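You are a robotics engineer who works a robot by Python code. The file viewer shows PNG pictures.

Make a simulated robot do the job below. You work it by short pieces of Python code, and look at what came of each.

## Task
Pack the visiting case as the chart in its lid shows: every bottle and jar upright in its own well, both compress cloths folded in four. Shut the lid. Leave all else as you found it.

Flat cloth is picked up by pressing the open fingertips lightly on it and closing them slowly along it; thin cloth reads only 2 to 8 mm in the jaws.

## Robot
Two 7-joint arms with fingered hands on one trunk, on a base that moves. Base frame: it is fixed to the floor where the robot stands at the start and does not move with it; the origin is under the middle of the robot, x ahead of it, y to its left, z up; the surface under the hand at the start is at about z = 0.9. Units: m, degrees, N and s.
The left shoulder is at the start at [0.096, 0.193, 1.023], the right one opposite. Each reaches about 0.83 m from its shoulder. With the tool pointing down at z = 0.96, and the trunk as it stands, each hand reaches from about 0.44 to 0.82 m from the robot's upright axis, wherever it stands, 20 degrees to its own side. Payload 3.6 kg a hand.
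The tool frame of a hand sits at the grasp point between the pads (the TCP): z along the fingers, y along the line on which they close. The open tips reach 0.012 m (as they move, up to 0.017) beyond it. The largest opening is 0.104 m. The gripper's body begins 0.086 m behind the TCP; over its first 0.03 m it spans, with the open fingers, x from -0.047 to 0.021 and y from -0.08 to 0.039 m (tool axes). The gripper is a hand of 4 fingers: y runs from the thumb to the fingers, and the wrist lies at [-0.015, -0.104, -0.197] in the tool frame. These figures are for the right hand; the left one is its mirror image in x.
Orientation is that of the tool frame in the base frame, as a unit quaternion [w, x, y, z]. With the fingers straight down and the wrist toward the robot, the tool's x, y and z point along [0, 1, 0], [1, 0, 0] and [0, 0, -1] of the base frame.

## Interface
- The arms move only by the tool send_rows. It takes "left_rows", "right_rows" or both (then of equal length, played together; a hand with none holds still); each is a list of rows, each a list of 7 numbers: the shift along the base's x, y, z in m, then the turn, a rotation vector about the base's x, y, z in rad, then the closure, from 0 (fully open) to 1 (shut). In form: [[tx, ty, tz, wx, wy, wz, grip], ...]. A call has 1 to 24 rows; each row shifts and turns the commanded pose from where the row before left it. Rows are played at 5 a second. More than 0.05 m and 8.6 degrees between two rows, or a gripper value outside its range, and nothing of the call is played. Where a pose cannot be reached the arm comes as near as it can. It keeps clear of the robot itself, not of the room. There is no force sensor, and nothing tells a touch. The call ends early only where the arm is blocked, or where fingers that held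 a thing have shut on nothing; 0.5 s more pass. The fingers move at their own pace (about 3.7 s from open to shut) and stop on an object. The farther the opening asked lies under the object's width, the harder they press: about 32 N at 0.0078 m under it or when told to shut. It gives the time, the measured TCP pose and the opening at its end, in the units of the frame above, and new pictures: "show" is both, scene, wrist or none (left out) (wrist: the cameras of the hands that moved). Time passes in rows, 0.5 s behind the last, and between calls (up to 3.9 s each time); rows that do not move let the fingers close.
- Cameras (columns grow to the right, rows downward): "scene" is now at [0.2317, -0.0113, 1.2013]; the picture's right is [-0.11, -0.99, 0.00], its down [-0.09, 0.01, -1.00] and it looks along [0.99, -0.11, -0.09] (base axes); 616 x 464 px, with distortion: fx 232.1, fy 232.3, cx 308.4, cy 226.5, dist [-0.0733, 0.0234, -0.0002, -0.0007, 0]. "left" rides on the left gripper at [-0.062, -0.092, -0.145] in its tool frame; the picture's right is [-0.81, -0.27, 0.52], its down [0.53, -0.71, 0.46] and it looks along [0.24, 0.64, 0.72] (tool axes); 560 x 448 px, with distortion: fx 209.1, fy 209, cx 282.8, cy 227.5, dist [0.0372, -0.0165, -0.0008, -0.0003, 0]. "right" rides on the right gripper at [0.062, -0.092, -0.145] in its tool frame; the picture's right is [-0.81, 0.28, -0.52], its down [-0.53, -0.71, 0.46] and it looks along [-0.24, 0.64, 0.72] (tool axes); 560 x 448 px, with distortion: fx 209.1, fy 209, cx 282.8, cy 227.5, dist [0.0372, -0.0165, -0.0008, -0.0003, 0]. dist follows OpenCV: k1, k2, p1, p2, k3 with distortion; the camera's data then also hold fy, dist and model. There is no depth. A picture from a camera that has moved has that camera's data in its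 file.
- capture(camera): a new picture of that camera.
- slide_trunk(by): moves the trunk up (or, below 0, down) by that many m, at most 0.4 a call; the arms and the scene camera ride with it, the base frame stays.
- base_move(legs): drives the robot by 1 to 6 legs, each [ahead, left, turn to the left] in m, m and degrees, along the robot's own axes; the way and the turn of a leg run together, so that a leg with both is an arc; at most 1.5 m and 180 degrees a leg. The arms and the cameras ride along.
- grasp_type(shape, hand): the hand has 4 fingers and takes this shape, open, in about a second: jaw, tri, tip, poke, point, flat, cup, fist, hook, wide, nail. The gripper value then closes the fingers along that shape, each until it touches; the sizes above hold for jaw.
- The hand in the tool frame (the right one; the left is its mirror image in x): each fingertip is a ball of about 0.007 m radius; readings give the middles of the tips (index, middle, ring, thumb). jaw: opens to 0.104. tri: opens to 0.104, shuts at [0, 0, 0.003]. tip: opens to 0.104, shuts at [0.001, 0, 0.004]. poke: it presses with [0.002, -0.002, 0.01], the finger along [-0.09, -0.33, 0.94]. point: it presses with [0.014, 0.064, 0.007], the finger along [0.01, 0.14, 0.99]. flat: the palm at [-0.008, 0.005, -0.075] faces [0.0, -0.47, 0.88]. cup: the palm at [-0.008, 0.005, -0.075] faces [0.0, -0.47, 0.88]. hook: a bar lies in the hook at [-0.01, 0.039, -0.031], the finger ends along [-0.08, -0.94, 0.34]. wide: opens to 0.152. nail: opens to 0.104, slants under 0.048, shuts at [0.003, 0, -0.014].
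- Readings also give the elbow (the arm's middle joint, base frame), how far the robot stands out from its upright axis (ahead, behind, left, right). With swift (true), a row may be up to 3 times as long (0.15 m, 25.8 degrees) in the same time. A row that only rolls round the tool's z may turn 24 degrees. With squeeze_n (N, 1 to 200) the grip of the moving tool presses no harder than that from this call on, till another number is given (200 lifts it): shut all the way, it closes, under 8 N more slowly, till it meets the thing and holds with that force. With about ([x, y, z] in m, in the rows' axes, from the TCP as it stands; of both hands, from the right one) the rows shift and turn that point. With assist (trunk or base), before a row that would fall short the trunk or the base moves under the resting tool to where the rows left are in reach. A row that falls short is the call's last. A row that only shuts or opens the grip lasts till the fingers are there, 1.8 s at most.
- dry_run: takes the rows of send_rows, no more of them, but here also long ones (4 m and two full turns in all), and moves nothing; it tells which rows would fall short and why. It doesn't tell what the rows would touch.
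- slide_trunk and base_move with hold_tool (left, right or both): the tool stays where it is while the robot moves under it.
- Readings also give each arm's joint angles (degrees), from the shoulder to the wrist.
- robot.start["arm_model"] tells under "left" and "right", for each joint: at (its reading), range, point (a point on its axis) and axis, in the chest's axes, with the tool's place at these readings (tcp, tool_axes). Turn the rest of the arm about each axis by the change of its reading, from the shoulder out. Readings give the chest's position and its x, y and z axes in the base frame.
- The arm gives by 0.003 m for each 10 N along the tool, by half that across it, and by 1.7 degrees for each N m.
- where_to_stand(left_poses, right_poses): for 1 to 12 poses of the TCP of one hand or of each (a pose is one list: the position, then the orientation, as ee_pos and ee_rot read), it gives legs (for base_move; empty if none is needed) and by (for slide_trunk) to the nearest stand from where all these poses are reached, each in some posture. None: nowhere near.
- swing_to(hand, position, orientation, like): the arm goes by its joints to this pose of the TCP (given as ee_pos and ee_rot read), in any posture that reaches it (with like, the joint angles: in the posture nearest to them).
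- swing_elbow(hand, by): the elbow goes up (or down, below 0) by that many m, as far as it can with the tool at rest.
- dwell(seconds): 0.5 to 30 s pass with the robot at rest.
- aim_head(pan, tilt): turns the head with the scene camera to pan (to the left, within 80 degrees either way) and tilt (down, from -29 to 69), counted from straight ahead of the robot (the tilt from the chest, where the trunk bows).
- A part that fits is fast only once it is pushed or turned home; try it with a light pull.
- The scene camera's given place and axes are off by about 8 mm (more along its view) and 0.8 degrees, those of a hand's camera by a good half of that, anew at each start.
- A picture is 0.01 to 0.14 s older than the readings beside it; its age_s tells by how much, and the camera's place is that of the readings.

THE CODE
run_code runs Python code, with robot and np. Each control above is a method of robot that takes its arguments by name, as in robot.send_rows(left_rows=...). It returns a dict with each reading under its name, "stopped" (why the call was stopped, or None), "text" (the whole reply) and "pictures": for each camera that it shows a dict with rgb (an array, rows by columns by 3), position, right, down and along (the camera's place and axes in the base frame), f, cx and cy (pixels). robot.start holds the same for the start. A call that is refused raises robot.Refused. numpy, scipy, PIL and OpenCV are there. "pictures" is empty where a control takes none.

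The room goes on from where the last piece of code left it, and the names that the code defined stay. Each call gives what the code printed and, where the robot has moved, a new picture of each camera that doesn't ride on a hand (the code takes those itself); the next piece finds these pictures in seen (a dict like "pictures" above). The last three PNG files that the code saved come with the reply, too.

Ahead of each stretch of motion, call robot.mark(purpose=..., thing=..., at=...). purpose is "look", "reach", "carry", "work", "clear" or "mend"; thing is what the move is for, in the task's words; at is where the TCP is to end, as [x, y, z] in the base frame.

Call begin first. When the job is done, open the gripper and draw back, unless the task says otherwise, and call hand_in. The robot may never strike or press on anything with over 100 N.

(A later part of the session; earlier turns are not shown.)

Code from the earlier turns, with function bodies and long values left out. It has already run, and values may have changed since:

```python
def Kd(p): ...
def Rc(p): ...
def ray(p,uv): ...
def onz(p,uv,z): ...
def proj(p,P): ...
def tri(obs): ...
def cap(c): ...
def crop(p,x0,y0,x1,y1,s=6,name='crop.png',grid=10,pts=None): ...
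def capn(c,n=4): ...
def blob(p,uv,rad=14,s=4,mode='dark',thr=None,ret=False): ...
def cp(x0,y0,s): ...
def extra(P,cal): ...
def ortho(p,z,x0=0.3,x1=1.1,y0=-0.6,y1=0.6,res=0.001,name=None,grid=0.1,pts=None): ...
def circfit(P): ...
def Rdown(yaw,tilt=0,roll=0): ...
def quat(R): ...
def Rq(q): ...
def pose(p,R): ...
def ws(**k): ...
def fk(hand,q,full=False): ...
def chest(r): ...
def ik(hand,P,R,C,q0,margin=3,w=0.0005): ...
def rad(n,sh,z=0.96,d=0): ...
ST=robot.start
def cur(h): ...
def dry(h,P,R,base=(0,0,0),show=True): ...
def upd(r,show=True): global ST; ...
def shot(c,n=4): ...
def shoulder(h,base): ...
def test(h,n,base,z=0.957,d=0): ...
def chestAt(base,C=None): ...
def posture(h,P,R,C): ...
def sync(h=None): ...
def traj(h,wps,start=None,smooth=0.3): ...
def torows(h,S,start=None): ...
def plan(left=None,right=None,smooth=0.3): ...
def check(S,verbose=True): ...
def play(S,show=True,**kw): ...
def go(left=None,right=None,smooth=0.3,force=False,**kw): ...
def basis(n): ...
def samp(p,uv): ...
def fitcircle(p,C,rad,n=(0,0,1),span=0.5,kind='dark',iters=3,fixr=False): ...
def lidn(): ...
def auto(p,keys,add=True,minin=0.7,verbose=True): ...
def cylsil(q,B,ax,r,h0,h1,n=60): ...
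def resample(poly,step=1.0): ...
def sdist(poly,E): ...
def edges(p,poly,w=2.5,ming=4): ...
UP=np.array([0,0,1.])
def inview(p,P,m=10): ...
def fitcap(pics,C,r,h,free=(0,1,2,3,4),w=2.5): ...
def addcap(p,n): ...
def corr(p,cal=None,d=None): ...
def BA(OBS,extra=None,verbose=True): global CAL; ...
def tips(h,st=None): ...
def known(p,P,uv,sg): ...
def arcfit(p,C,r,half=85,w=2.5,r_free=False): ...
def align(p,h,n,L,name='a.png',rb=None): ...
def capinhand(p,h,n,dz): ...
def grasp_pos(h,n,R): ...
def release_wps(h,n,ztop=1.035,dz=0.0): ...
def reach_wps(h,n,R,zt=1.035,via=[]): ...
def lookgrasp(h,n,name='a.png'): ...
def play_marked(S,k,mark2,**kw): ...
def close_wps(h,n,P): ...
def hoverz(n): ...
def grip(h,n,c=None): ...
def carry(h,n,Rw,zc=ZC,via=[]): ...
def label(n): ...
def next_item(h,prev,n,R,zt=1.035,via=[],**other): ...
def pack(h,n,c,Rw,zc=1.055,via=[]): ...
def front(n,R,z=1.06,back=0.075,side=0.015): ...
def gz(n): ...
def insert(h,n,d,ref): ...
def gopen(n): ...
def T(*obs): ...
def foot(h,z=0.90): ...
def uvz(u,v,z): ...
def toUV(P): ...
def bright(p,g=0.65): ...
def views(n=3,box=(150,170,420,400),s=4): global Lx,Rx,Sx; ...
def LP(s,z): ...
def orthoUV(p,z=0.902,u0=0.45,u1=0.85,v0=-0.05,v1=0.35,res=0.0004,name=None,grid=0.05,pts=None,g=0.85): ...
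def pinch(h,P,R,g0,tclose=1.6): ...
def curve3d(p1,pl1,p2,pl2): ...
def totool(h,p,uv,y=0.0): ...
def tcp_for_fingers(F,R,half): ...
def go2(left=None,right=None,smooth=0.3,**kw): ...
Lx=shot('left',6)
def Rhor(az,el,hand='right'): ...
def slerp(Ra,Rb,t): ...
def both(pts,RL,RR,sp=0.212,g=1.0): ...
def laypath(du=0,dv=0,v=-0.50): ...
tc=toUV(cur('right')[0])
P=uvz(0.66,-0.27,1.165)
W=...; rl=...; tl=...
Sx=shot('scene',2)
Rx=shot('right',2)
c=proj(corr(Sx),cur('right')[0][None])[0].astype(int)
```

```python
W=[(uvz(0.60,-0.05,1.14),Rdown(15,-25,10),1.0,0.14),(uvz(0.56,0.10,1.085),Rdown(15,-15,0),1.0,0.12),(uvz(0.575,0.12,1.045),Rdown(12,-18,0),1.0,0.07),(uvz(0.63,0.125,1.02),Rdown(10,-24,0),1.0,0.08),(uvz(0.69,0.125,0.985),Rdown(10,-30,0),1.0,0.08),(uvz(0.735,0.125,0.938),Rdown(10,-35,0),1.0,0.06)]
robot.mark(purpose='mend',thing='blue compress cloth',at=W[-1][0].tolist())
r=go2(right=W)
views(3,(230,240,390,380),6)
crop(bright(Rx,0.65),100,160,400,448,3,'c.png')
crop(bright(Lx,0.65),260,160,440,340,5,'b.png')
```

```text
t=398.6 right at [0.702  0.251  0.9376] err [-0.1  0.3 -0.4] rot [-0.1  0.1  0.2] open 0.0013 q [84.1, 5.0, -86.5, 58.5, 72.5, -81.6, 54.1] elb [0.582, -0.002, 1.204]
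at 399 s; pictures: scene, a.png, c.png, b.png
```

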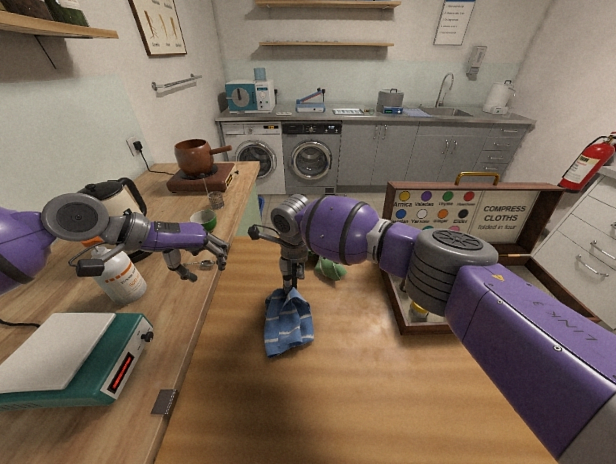

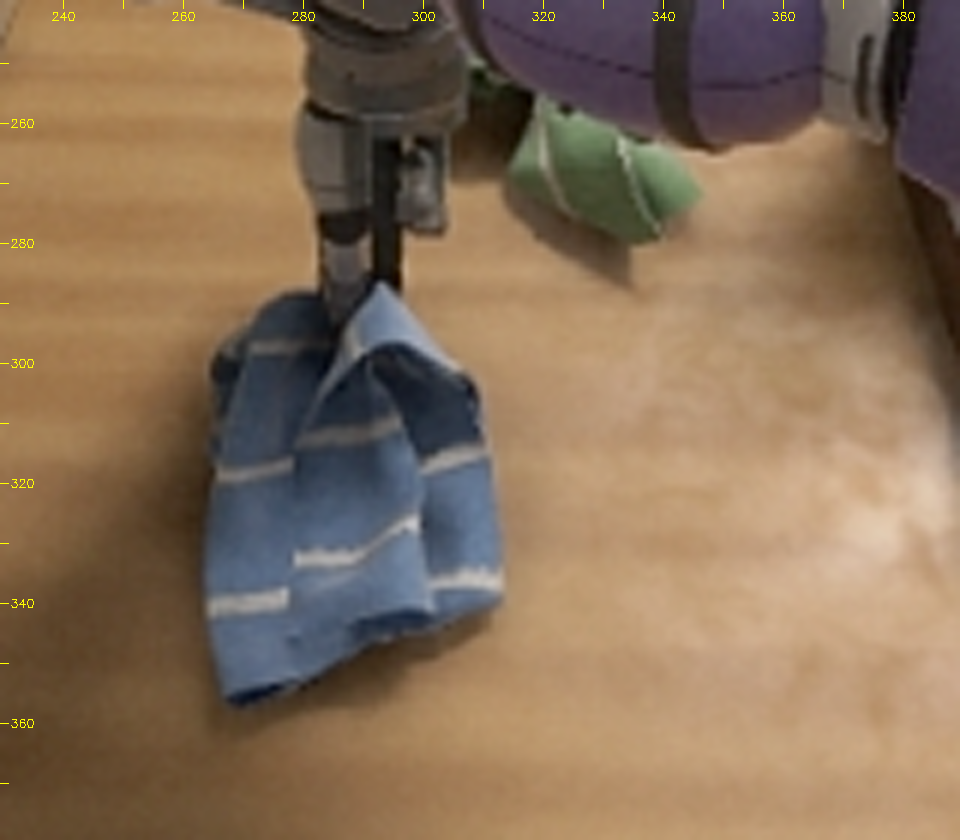

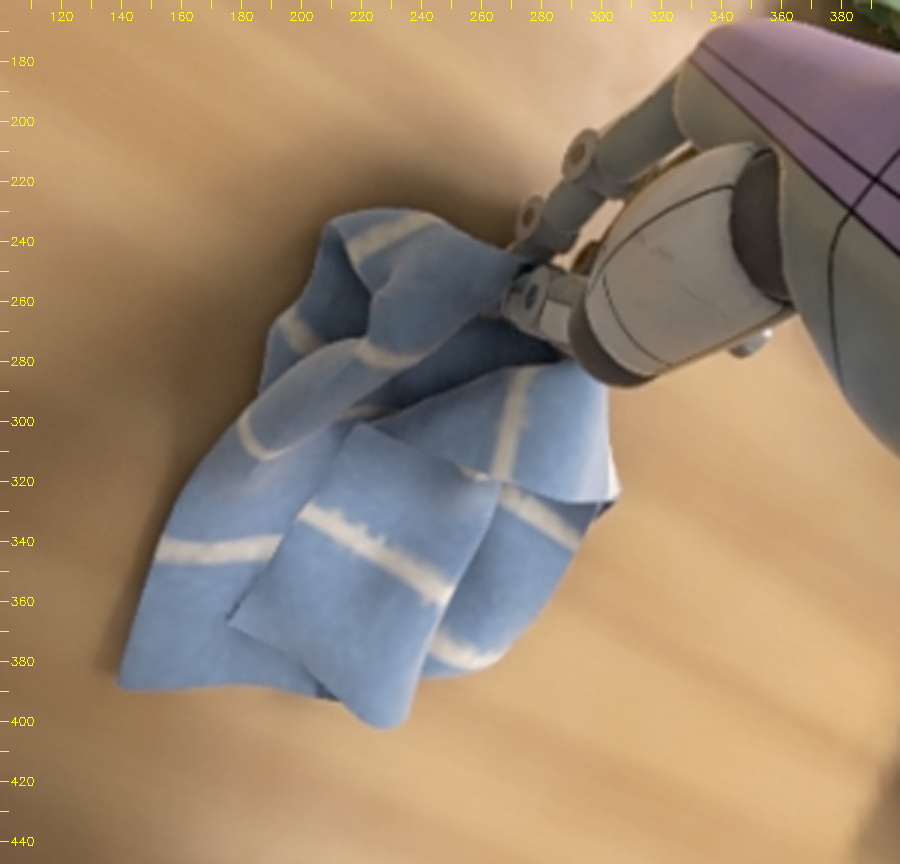

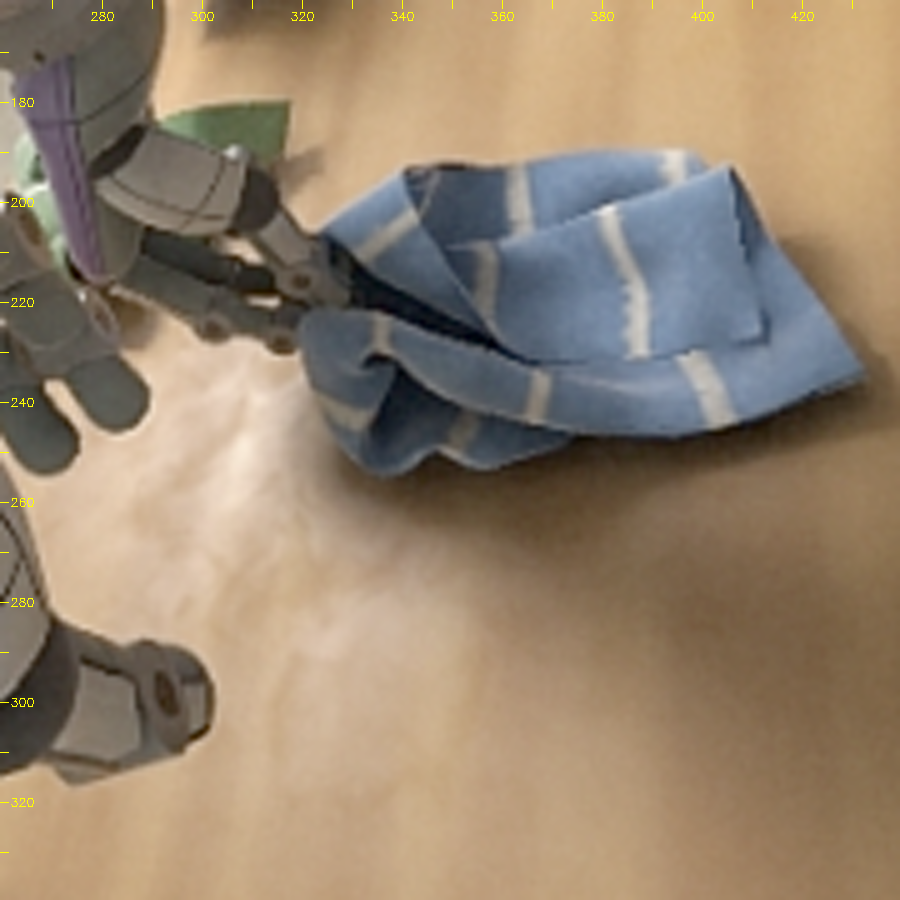

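```python
W=[(uvz(0.740,0.125,0.938),Rdown(10,-35,0),0.62,0.05,1.5),(uvz(0.765,0.115,0.965),Rdown(15,-30,0),0.62,0.06),(uvz(0.70,0.05,1.03),Rdown(55,-5,0),0.62,0.12)]
robot.mark(purpose='clear',thing='blue compress cloth',at=W[-1][0].tolist())
r=go2(right=W)
views(3,(230,260,370,380),7)
crop(bright(Rx,0.65),100,130,340,370,4,'c.png')
crop(bright(Lx,0.65),290,160,450,280,6,'b.png')
```

```text
t=404.4 right at [0.6805 0.1709 1.0293] err [-0.2  0.1 -0.7] rot [-0.1 -0.3  0.1] open 0.0375 q [87.7, 39.9, -84.5, 110.8, 63.8, -62.0, 28.8] elb [0.565, -0.188, 1.237]
at 404 s; pictures: scene, a.png, c.png, b.png
```

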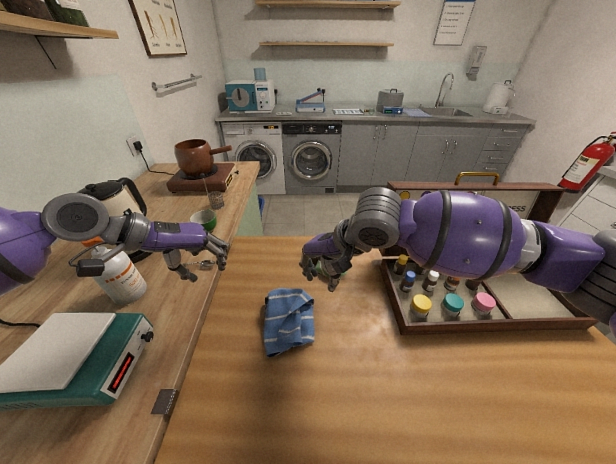

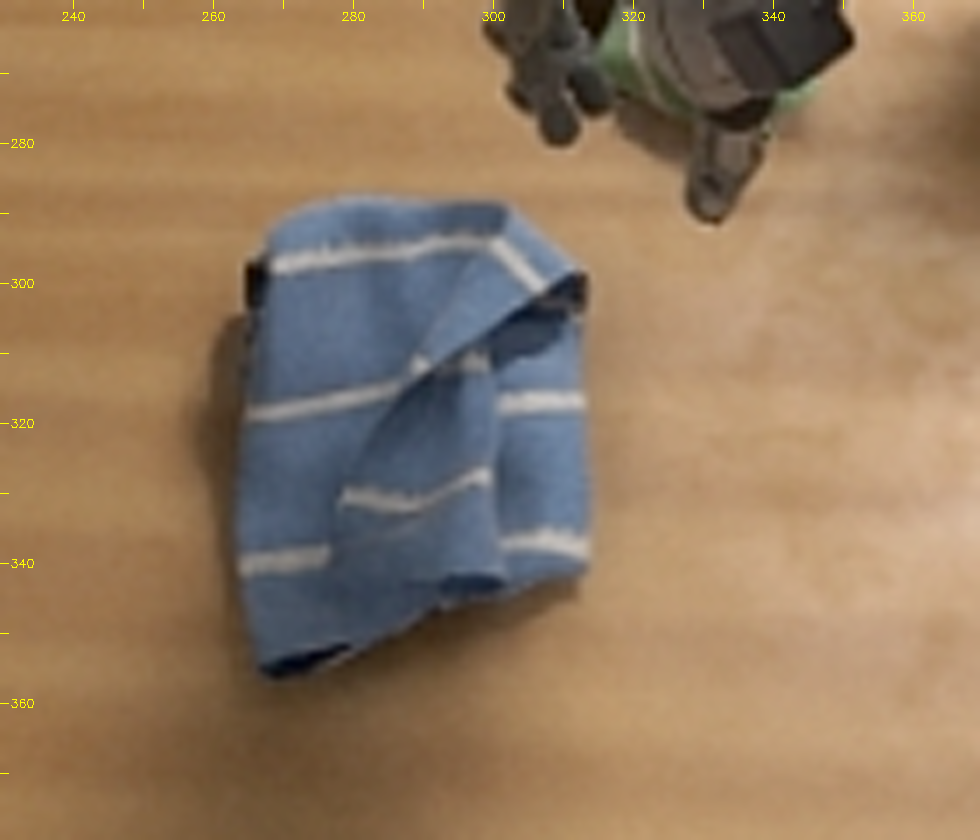

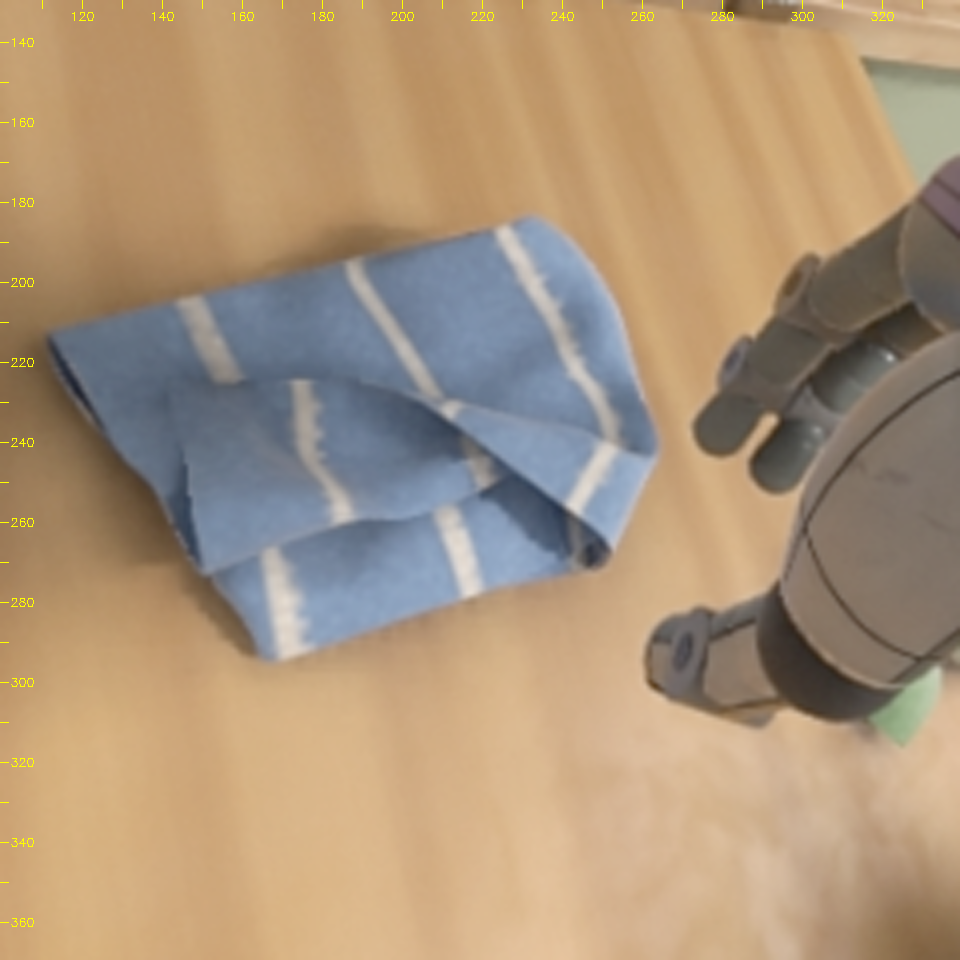

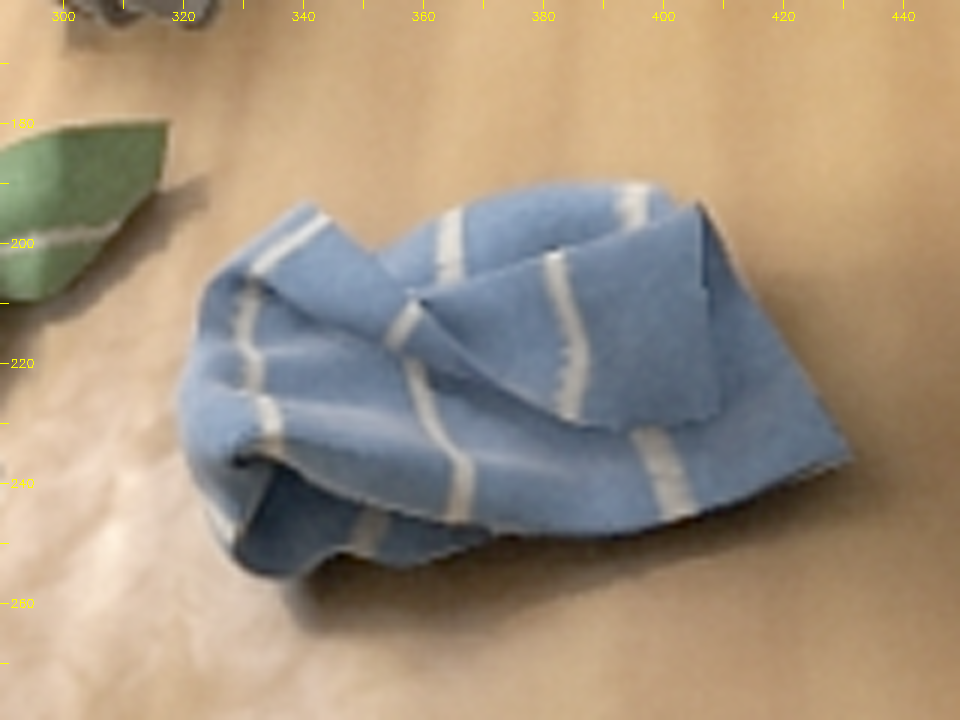

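```python
for nm,obs in [('crease corner',[(Sx,(266.5,355)),(Rx,(112,214)),(Lx,(431.5,236))]),('s5 crease',[(Sx,(264,341)),(Rx,(147,204.5)),(Lx,(403,245))]),('s4 crease',[(Sx,(265,319)),(Rx,(188,194.5)),(Lx,(366,246))]),('C',[(Rx,(142.5,226.5)),(Lx,(409,228))]),('flap fold near',[(Sx,(301.5,342.5)),(Rx,(150,272.5)),(Lx,(406,193.5))]),('s5 inner edge',[(Sx,(313.5,338.5)),(Rx,(172,294)),(Lx,(395,190))]),('ridge open',[(Sx,(313,298.5)),(Rx,(252.5,267)),(Lx,(341,193.5))])]:
    print(nm,toUV(T(*obs)).round(3))
orthoUV(Sx,0.915,0.5,0.8,0.0,0.25,0.0003,'a.png')
print(toUV(cur('left')[0]),ST['left_joint angles'])
```

```text
[0.5512 0.2684 0.9103] [[0.2, 0.1], [0.6, -0.5], [0.4, 0.0]]
crease corner [0.589 0.169 0.91 ]
[0.5826 0.2839 0.9079] [[0.3, -0.6], [-0.0, -0.1], [1.0, 0.4]]
s5 crease [0.623 0.178 0.908]
[0.6281 0.2955 0.9202] [[-0.3, -0.2], [0.8, 0.3], [0.9, -0.1]]
s4 crease [0.67  0.182 0.92 ]
[0.5791 0.2542 0.9086] [[0.6, -0.1], [0.5, -0.0]]
C [0.614 0.15  0.909]
[0.5869 0.1974 0.9212] [[0.4, -0.3], [1.1, -1.0], [1.2, 0.1]]
flap fold near [0.612 0.092 0.921]
[0.6081 0.1738 0.9067] [[0.3, -0.7], [1.1, -0.7], [1.8, 0.1]]
s5 inner edge [0.629 0.066 0.907]
[0.697  0.1893 0.9305] [[0.0, -0.2], [-0.2, 0.1], [0.1, 0.1]]
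ridge open [0.719 0.065 0.931]
[0.69462593 0.29008654 1.0702    ] [82.9, 71.9, -77.1, 109.7, 106.4, -45.3, -32.8]
at 404 s; pictures: a.png
```

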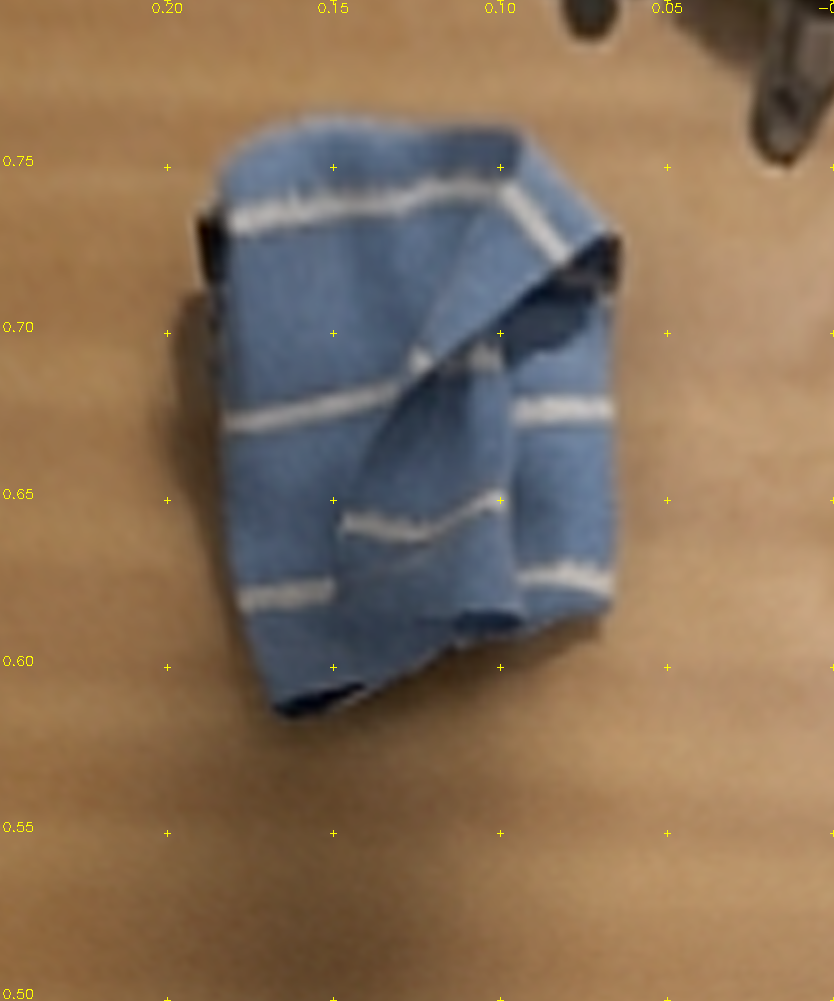

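```python
Rp=Rdown(15,0.2); Pp=uvz(0.624,0.1645,0.908)
robot.mark(purpose='reach',thing='blue compress cloth',at=Pp.tolist())
r=go2(left=[(uvz(0.635,0.19,0.985),Rdown(5,2),0.62,0.15),(Pp+UP*0.028,Rp,0.62,0.08),(Pp,Rp,0.62,0.035),(None,None,0.62,0.1,0.2)])
print(toUV(tips('left')).round(4))
dz=cur('left')[0][2]-Pp[2]; print(dz)
if dz>0.0025:
    r=go2(left=[(None,None,1.0,0.1,1.8),(None,None,1.0,0.1,0.3)])
    print(r['stopped'],toUV(tips('left')).round(4))
views(3,(230,260,370,380),7)
crop(bright(Rx,0.65),80,130,320,370,4,'c.png')
crop(bright(Lx,0.65),200,130,440,370,4,'b.png')
```

```text
t=408.3 left at [0.5878 0.2705 0.9134] err [1.8 0.1 5.4] rot [-0.2 -0.4 -0. ] open 0.0414 q [62.3, 39.5, -87.7, 125.4, 14.8, -89.3, 91.5] elb [0.389, 0.532, 1.133]
[[0.6516 0.1579 0.9101]
 [0.6519 0.1756 0.9095]
 [0.6161 0.1888 0.9683]
 [0.5966 0.1625 0.9104]]
0.00539999999999996
t=411.6 left at [0.5888 0.2686 0.9126] err [ 2.8 -1.8  4.6] rot [-0.3 -0.7 -0. ] open 0.0088 q [62.2, 39.3, -87.9, 125.3, 14.3, -89.2, 91.6] elb [0.389, 0.531, 1.132]
None [[0.6375 0.1609 0.9094]
 [0.6339 0.1728 0.9109]
 [0.6192 0.187  0.9785]
 [0.6211 0.1618 0.9131]]
at 412 s; pictures: scene, a.png, c.png, b.png
```

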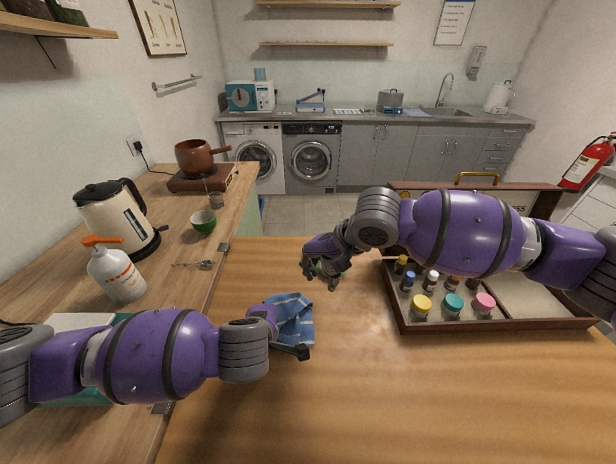

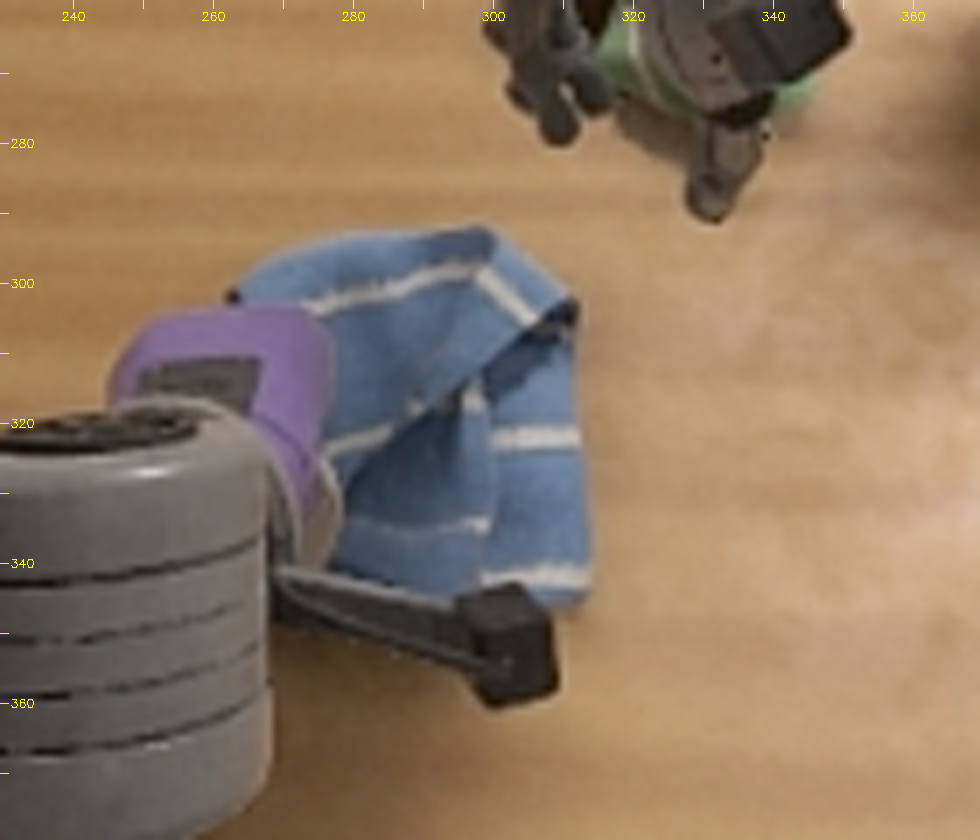

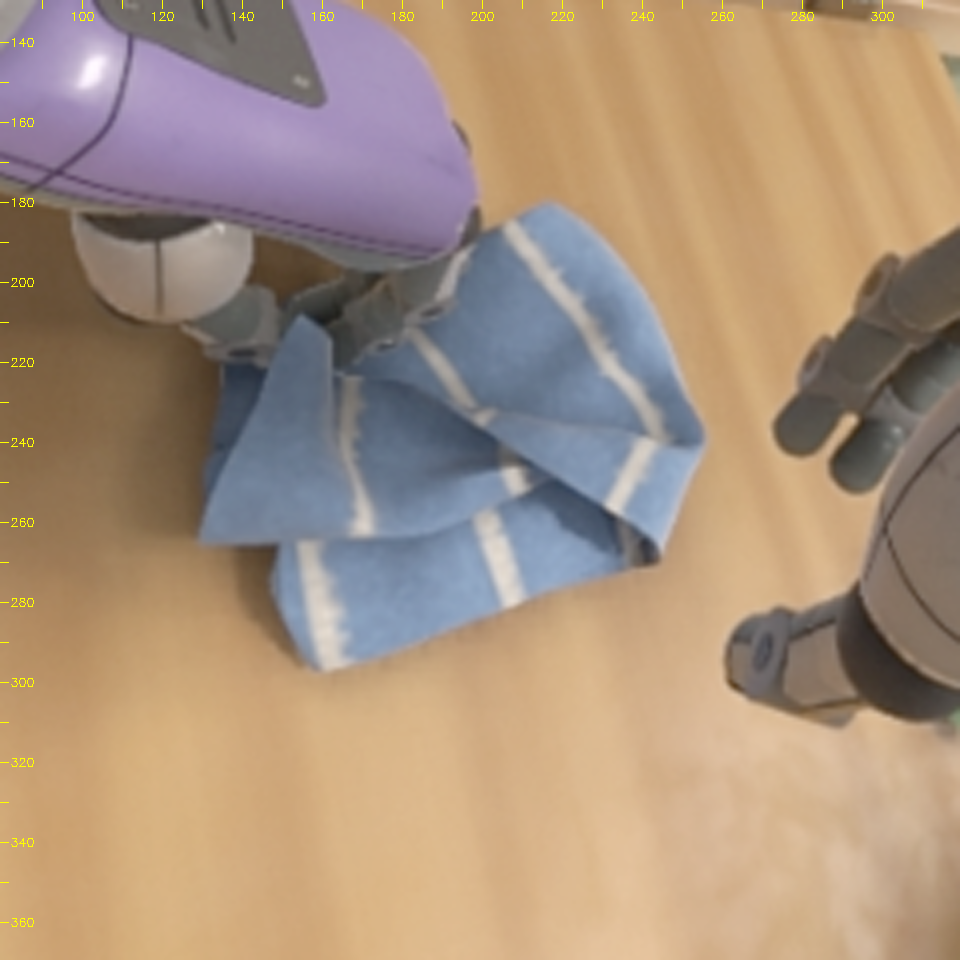

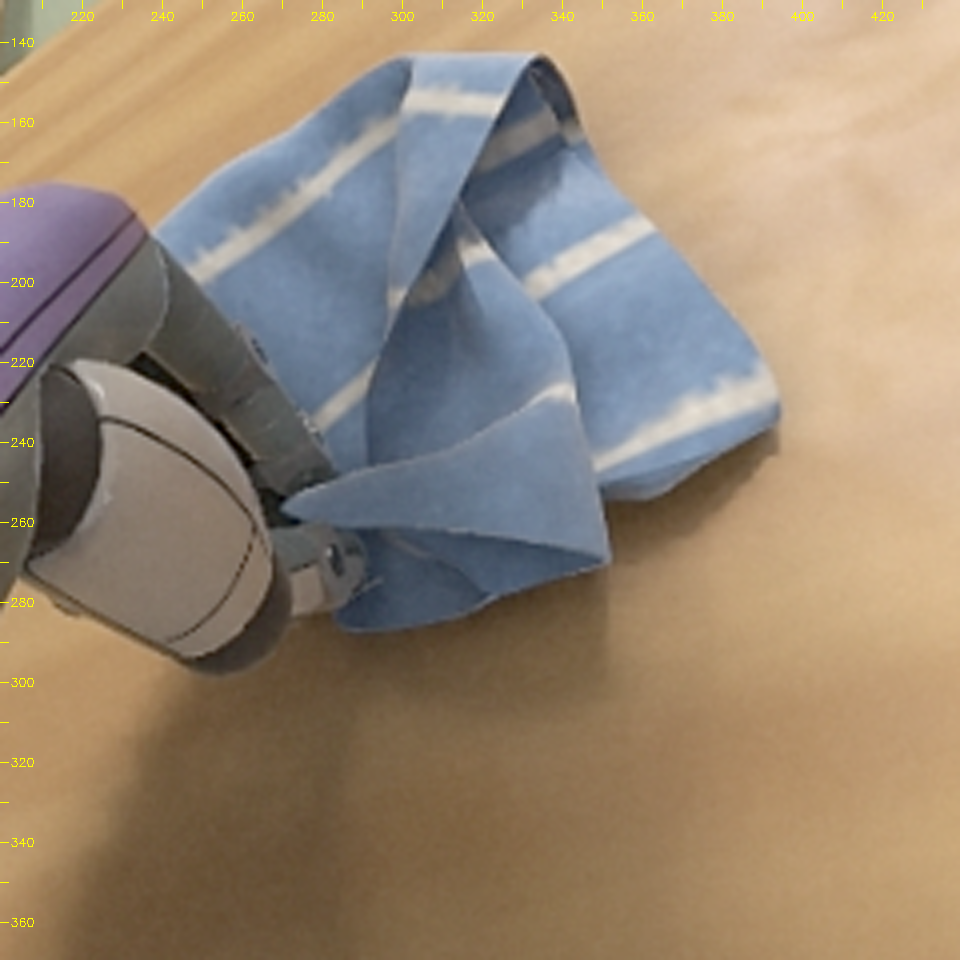

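```python
P=uvz(0.655,0.225,1.03)
robot.mark(purpose='work',thing='blue compress cloth',at=P.tolist())
r=go2(left=[(uvz(0.627,0.17,0.94),Rdown(15,0),1.0,0.05),(P,Rdown(-10,-3),1.0,0.08),(None,None,1.0,0.1,0.3)])
views(3,(200,230,360,380),6)
crop(bright(Rx,0.65),100,60,340,300,4,'c.png')
crop(bright(Lx,0.65),220,160,460,400,4,'b.png')
```

```text
t=414.5 left at [0.6076 0.3354 1.0294] err [ 1.6  0.1 -0.6] rot [-0.1 -0.1  0.3] open 0.008 q [78.2, 58.7, -77.4, 130.0, 49.1, -70.6, 54.4] elb [0.348, 0.601, 1.229]
at 415 s; pictures: scene, a.png, c.png, b.png
```

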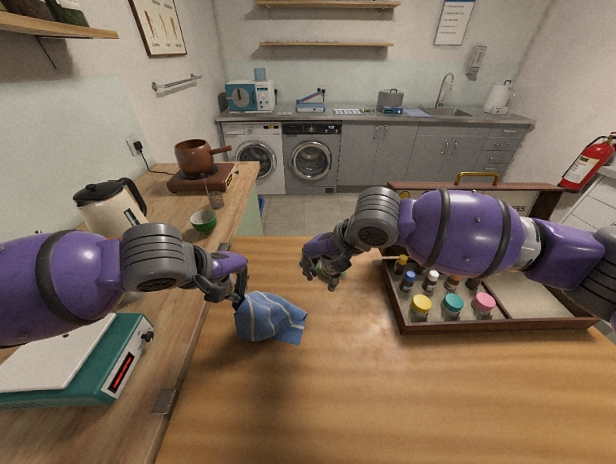

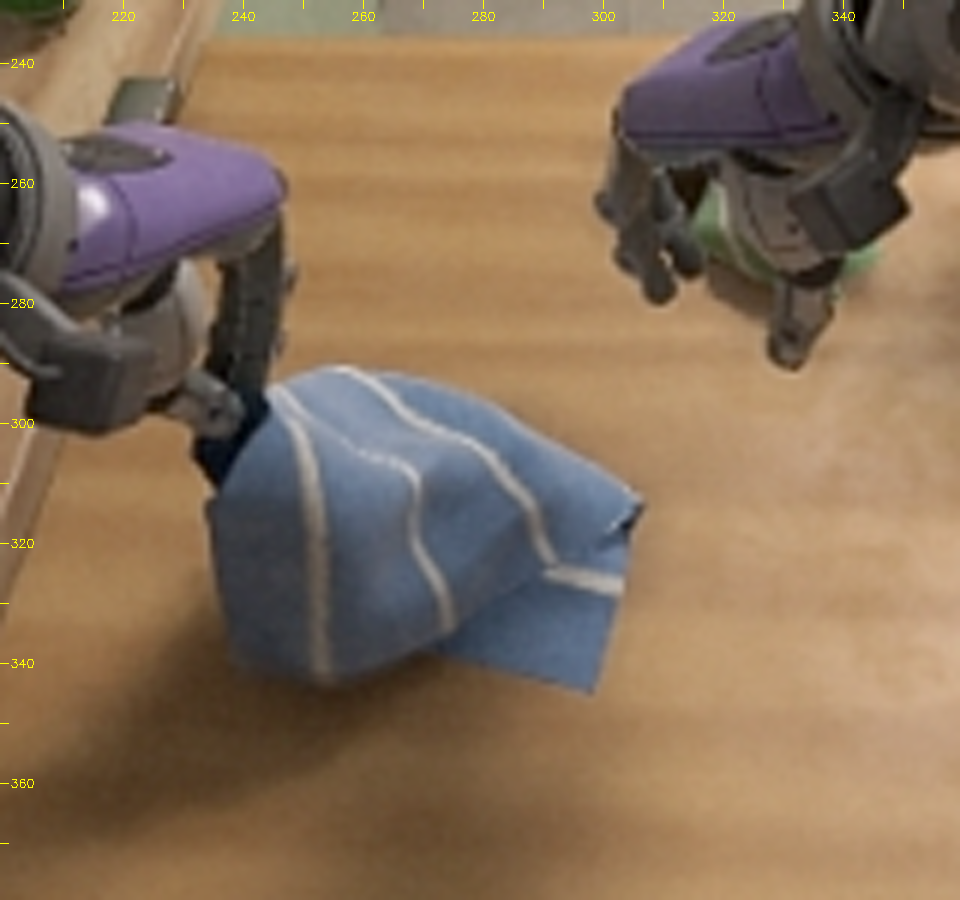

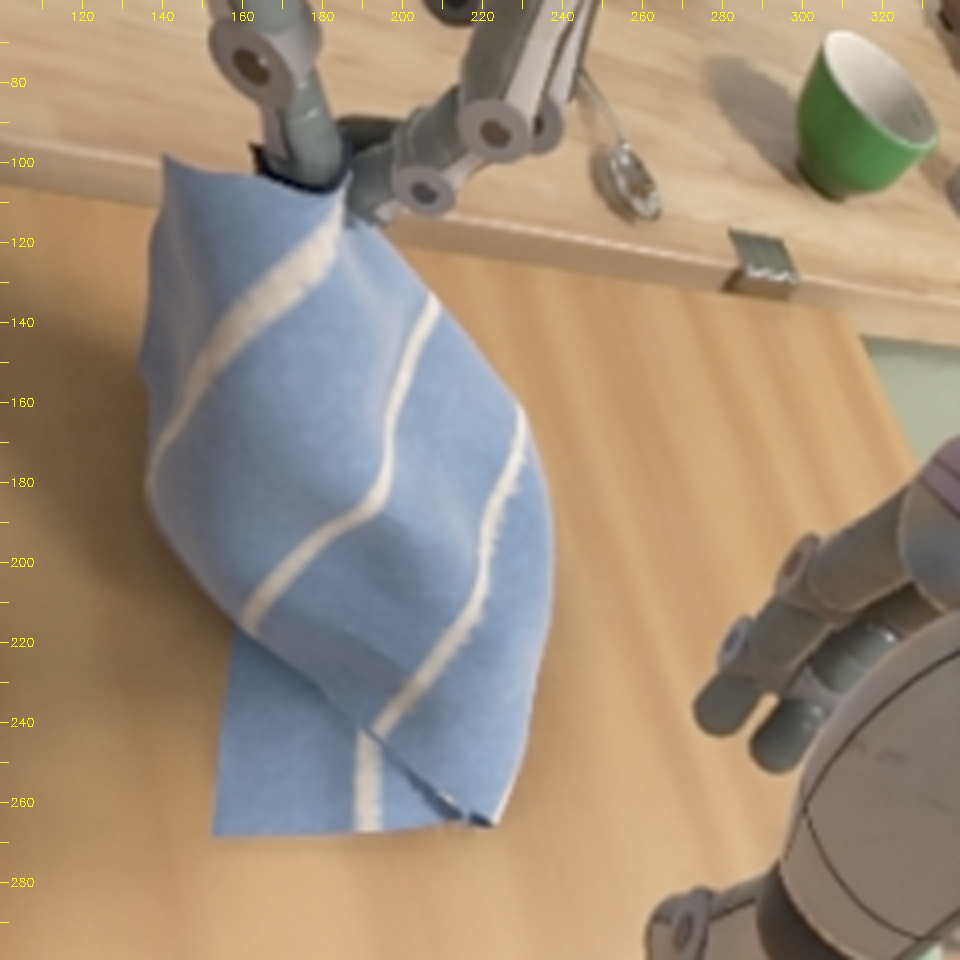

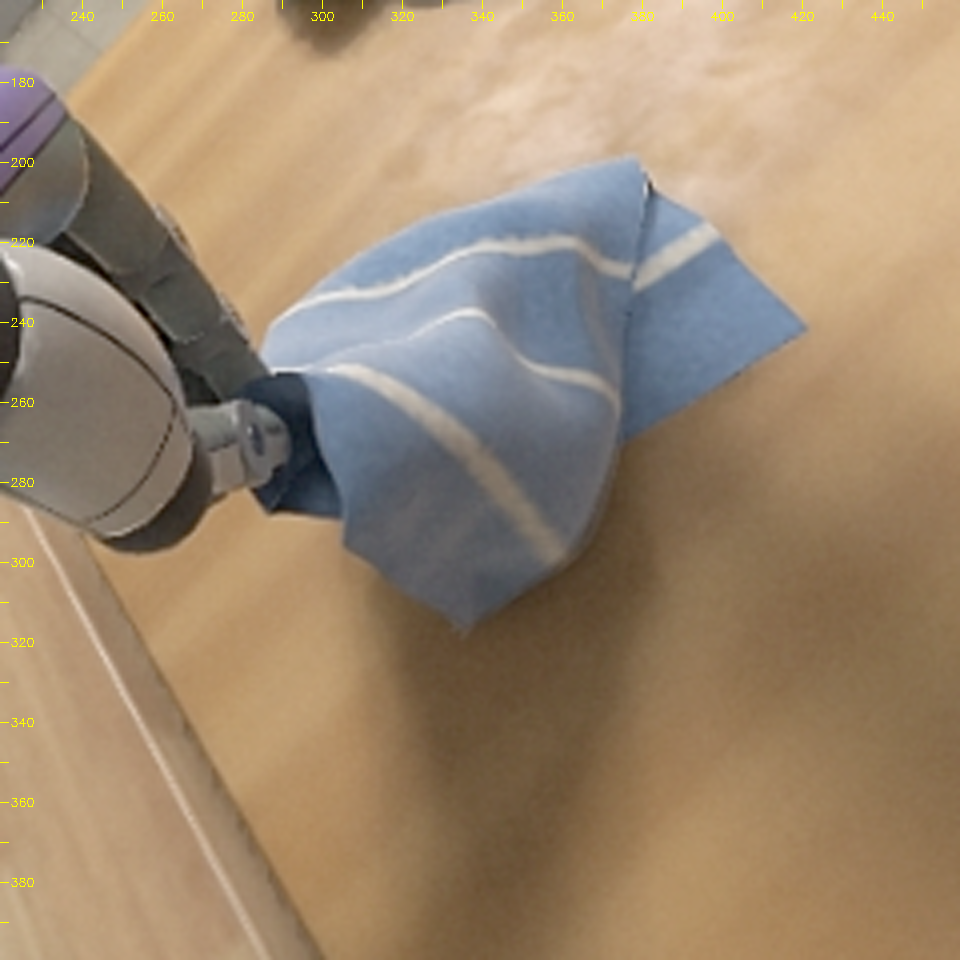

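```python
crop(bright(Sx,0.5),220,285,290,355,13,'a.png')
crop(bright(Lx,0.5),265,240,385,330,8,'b.png')
crop(bright(Rx,0.5),120,85,200,225,7,'c.png')
for nm,obs in [('C',[(Sx,(238.5,339.5)),(Lx,(335.5,318))]),('kink',[(Sx,(234,313)),(Lx,(305.5,296)),(Rx,(140.5,98.5))]),('s5 open',[(Sx,(253.5,343)),(Lx,(358,300)),(Rx,(137,182))]),('s4 open',[(Sx,(274,336)),(Lx,(373.5,263)),(Rx,(161,216))]),('D',[(Sx,(298.5,345)),(Lx,(421,241.5)),(Rx,(153,268.5))]),('ridge',[(Sx,(306.5,313.5)),(Lx,(378,199)),(Rx,(223,265))])]:
    print(nm,toUV(T(*obs)).round(3))
```

```text
[0.578  0.3471 0.8975] [[-0.1, 0.1], [0.1, -0.3]]
C [0.629 0.241 0.898]
[0.5779 0.3325 1.0158] [[-0.3, 0.2], [0.2, -0.7], [0.1, -0.0]]
kink [0.627 0.227 1.016]
[0.5727 0.3079 0.9145] [[-1.0, -1.6], [2.0, 1.2], [-0.2, 1.9]]
s5 open [0.617 0.204 0.914]
[0.5971 0.266  0.9114] [[-0.4, -1.2], [1.3, 1.2], [-0.1, 1.2]]
s4 open [0.634 0.158 0.911]
[0.5898 0.2065 0.8978] [[-0.0, -0.1], [0.5, 0.3], [0.4, -0.1]]
D [0.617 0.101 0.898]
[0.6668 0.2008 0.9072] [[0.1, -0.2], [0.1, 0.3], [-0.2, 0.0]]
ridge [0.692 0.082 0.907]
at 415 s; pictures: a.png, b.png, c.png
```

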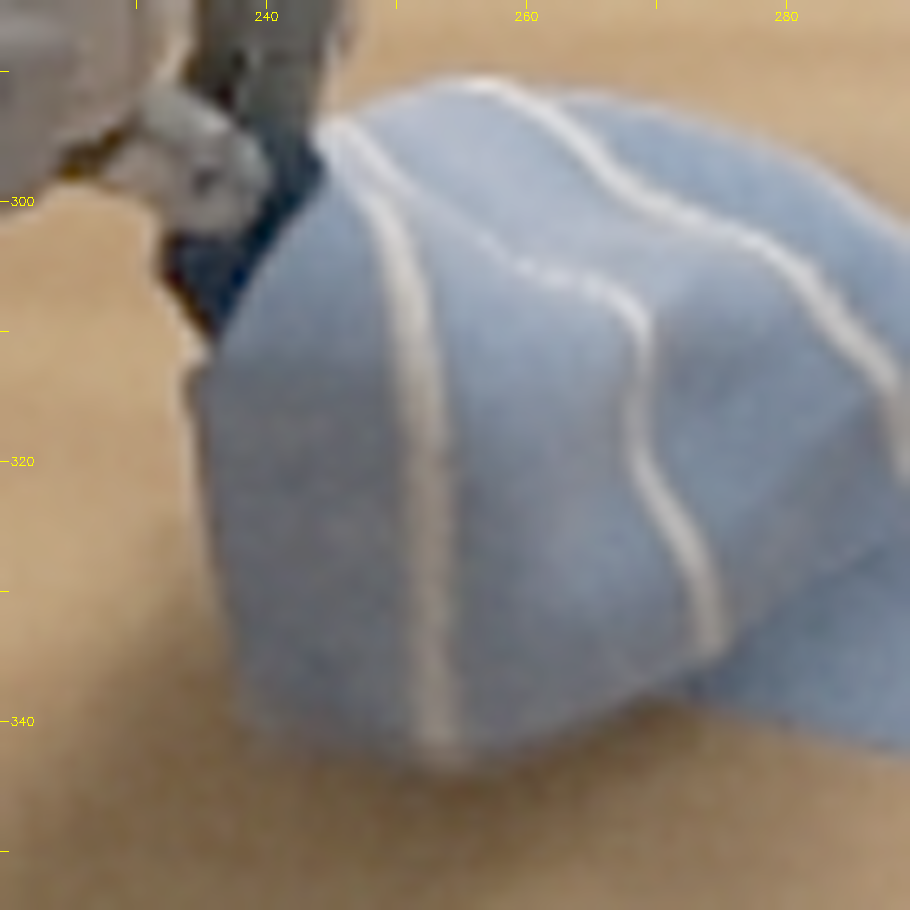

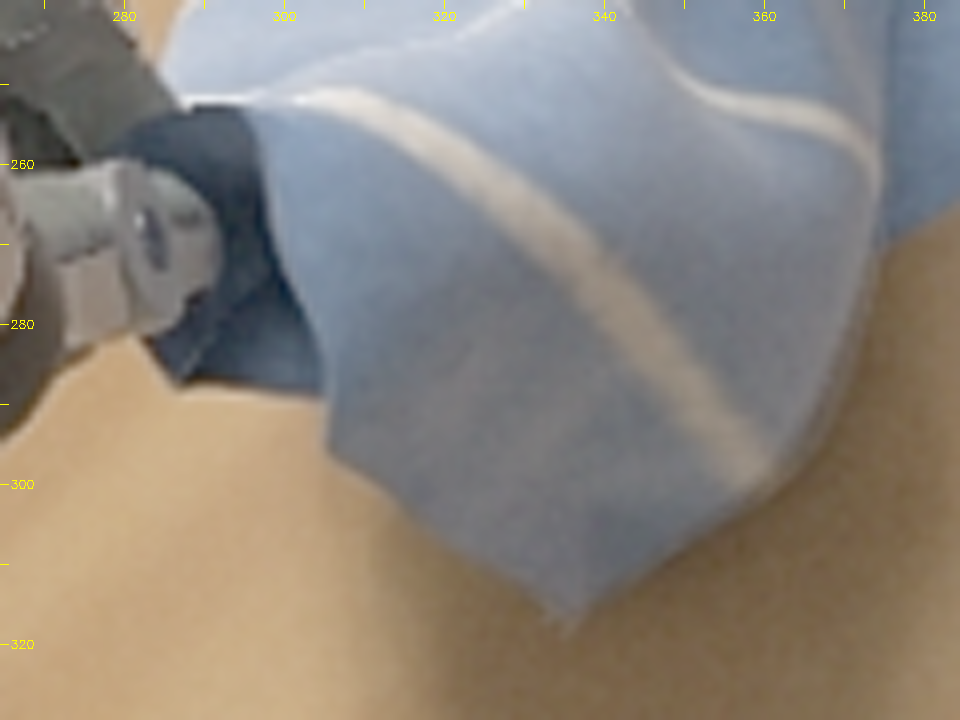

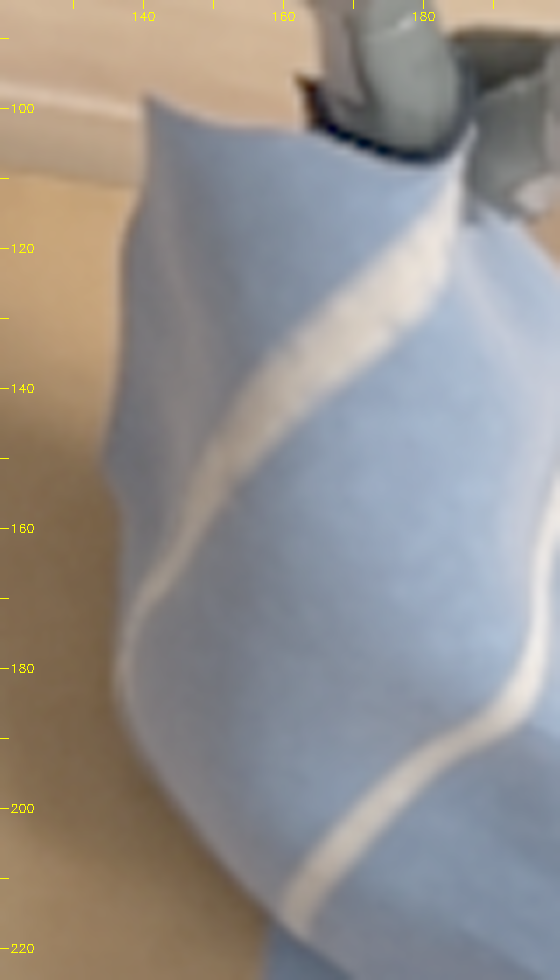

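```python
P=uvz(0.755,0.215,0.98)
robot.mark(purpose='work',thing='blue compress cloth',at=P.tolist())
r=go2(left=[(uvz(0.70,0.225,1.012),Rdown(-42,-2),1.0,0.06),(P,Rdown(-75,0),1.0,0.06),(None,None,1.0,0.1,0.3)])
views(3,(210,230,350,360),7)
crop(bright(Rx,0.65),120,100,320,300,5,'c.png')
crop(bright(Lx,0.6),240,170,440,370,5,'b.png')
```

```text
STOPPED stopped in row 12 (left hand): the held thing left the tool; the commanded pose is now the measured one
t=418.3 left at [0.7073 0.3422 0.979 ] err [0. 0. 0.] rot [0. 0. 0.] open 0.0 q [79.7, 40.8, -77.2, 77.2, 105.8, -62.7, -58.6] elb [0.424, 0.544, 1.209]
at 418 s; pictures: scene, a.png, c.png, b.png
```

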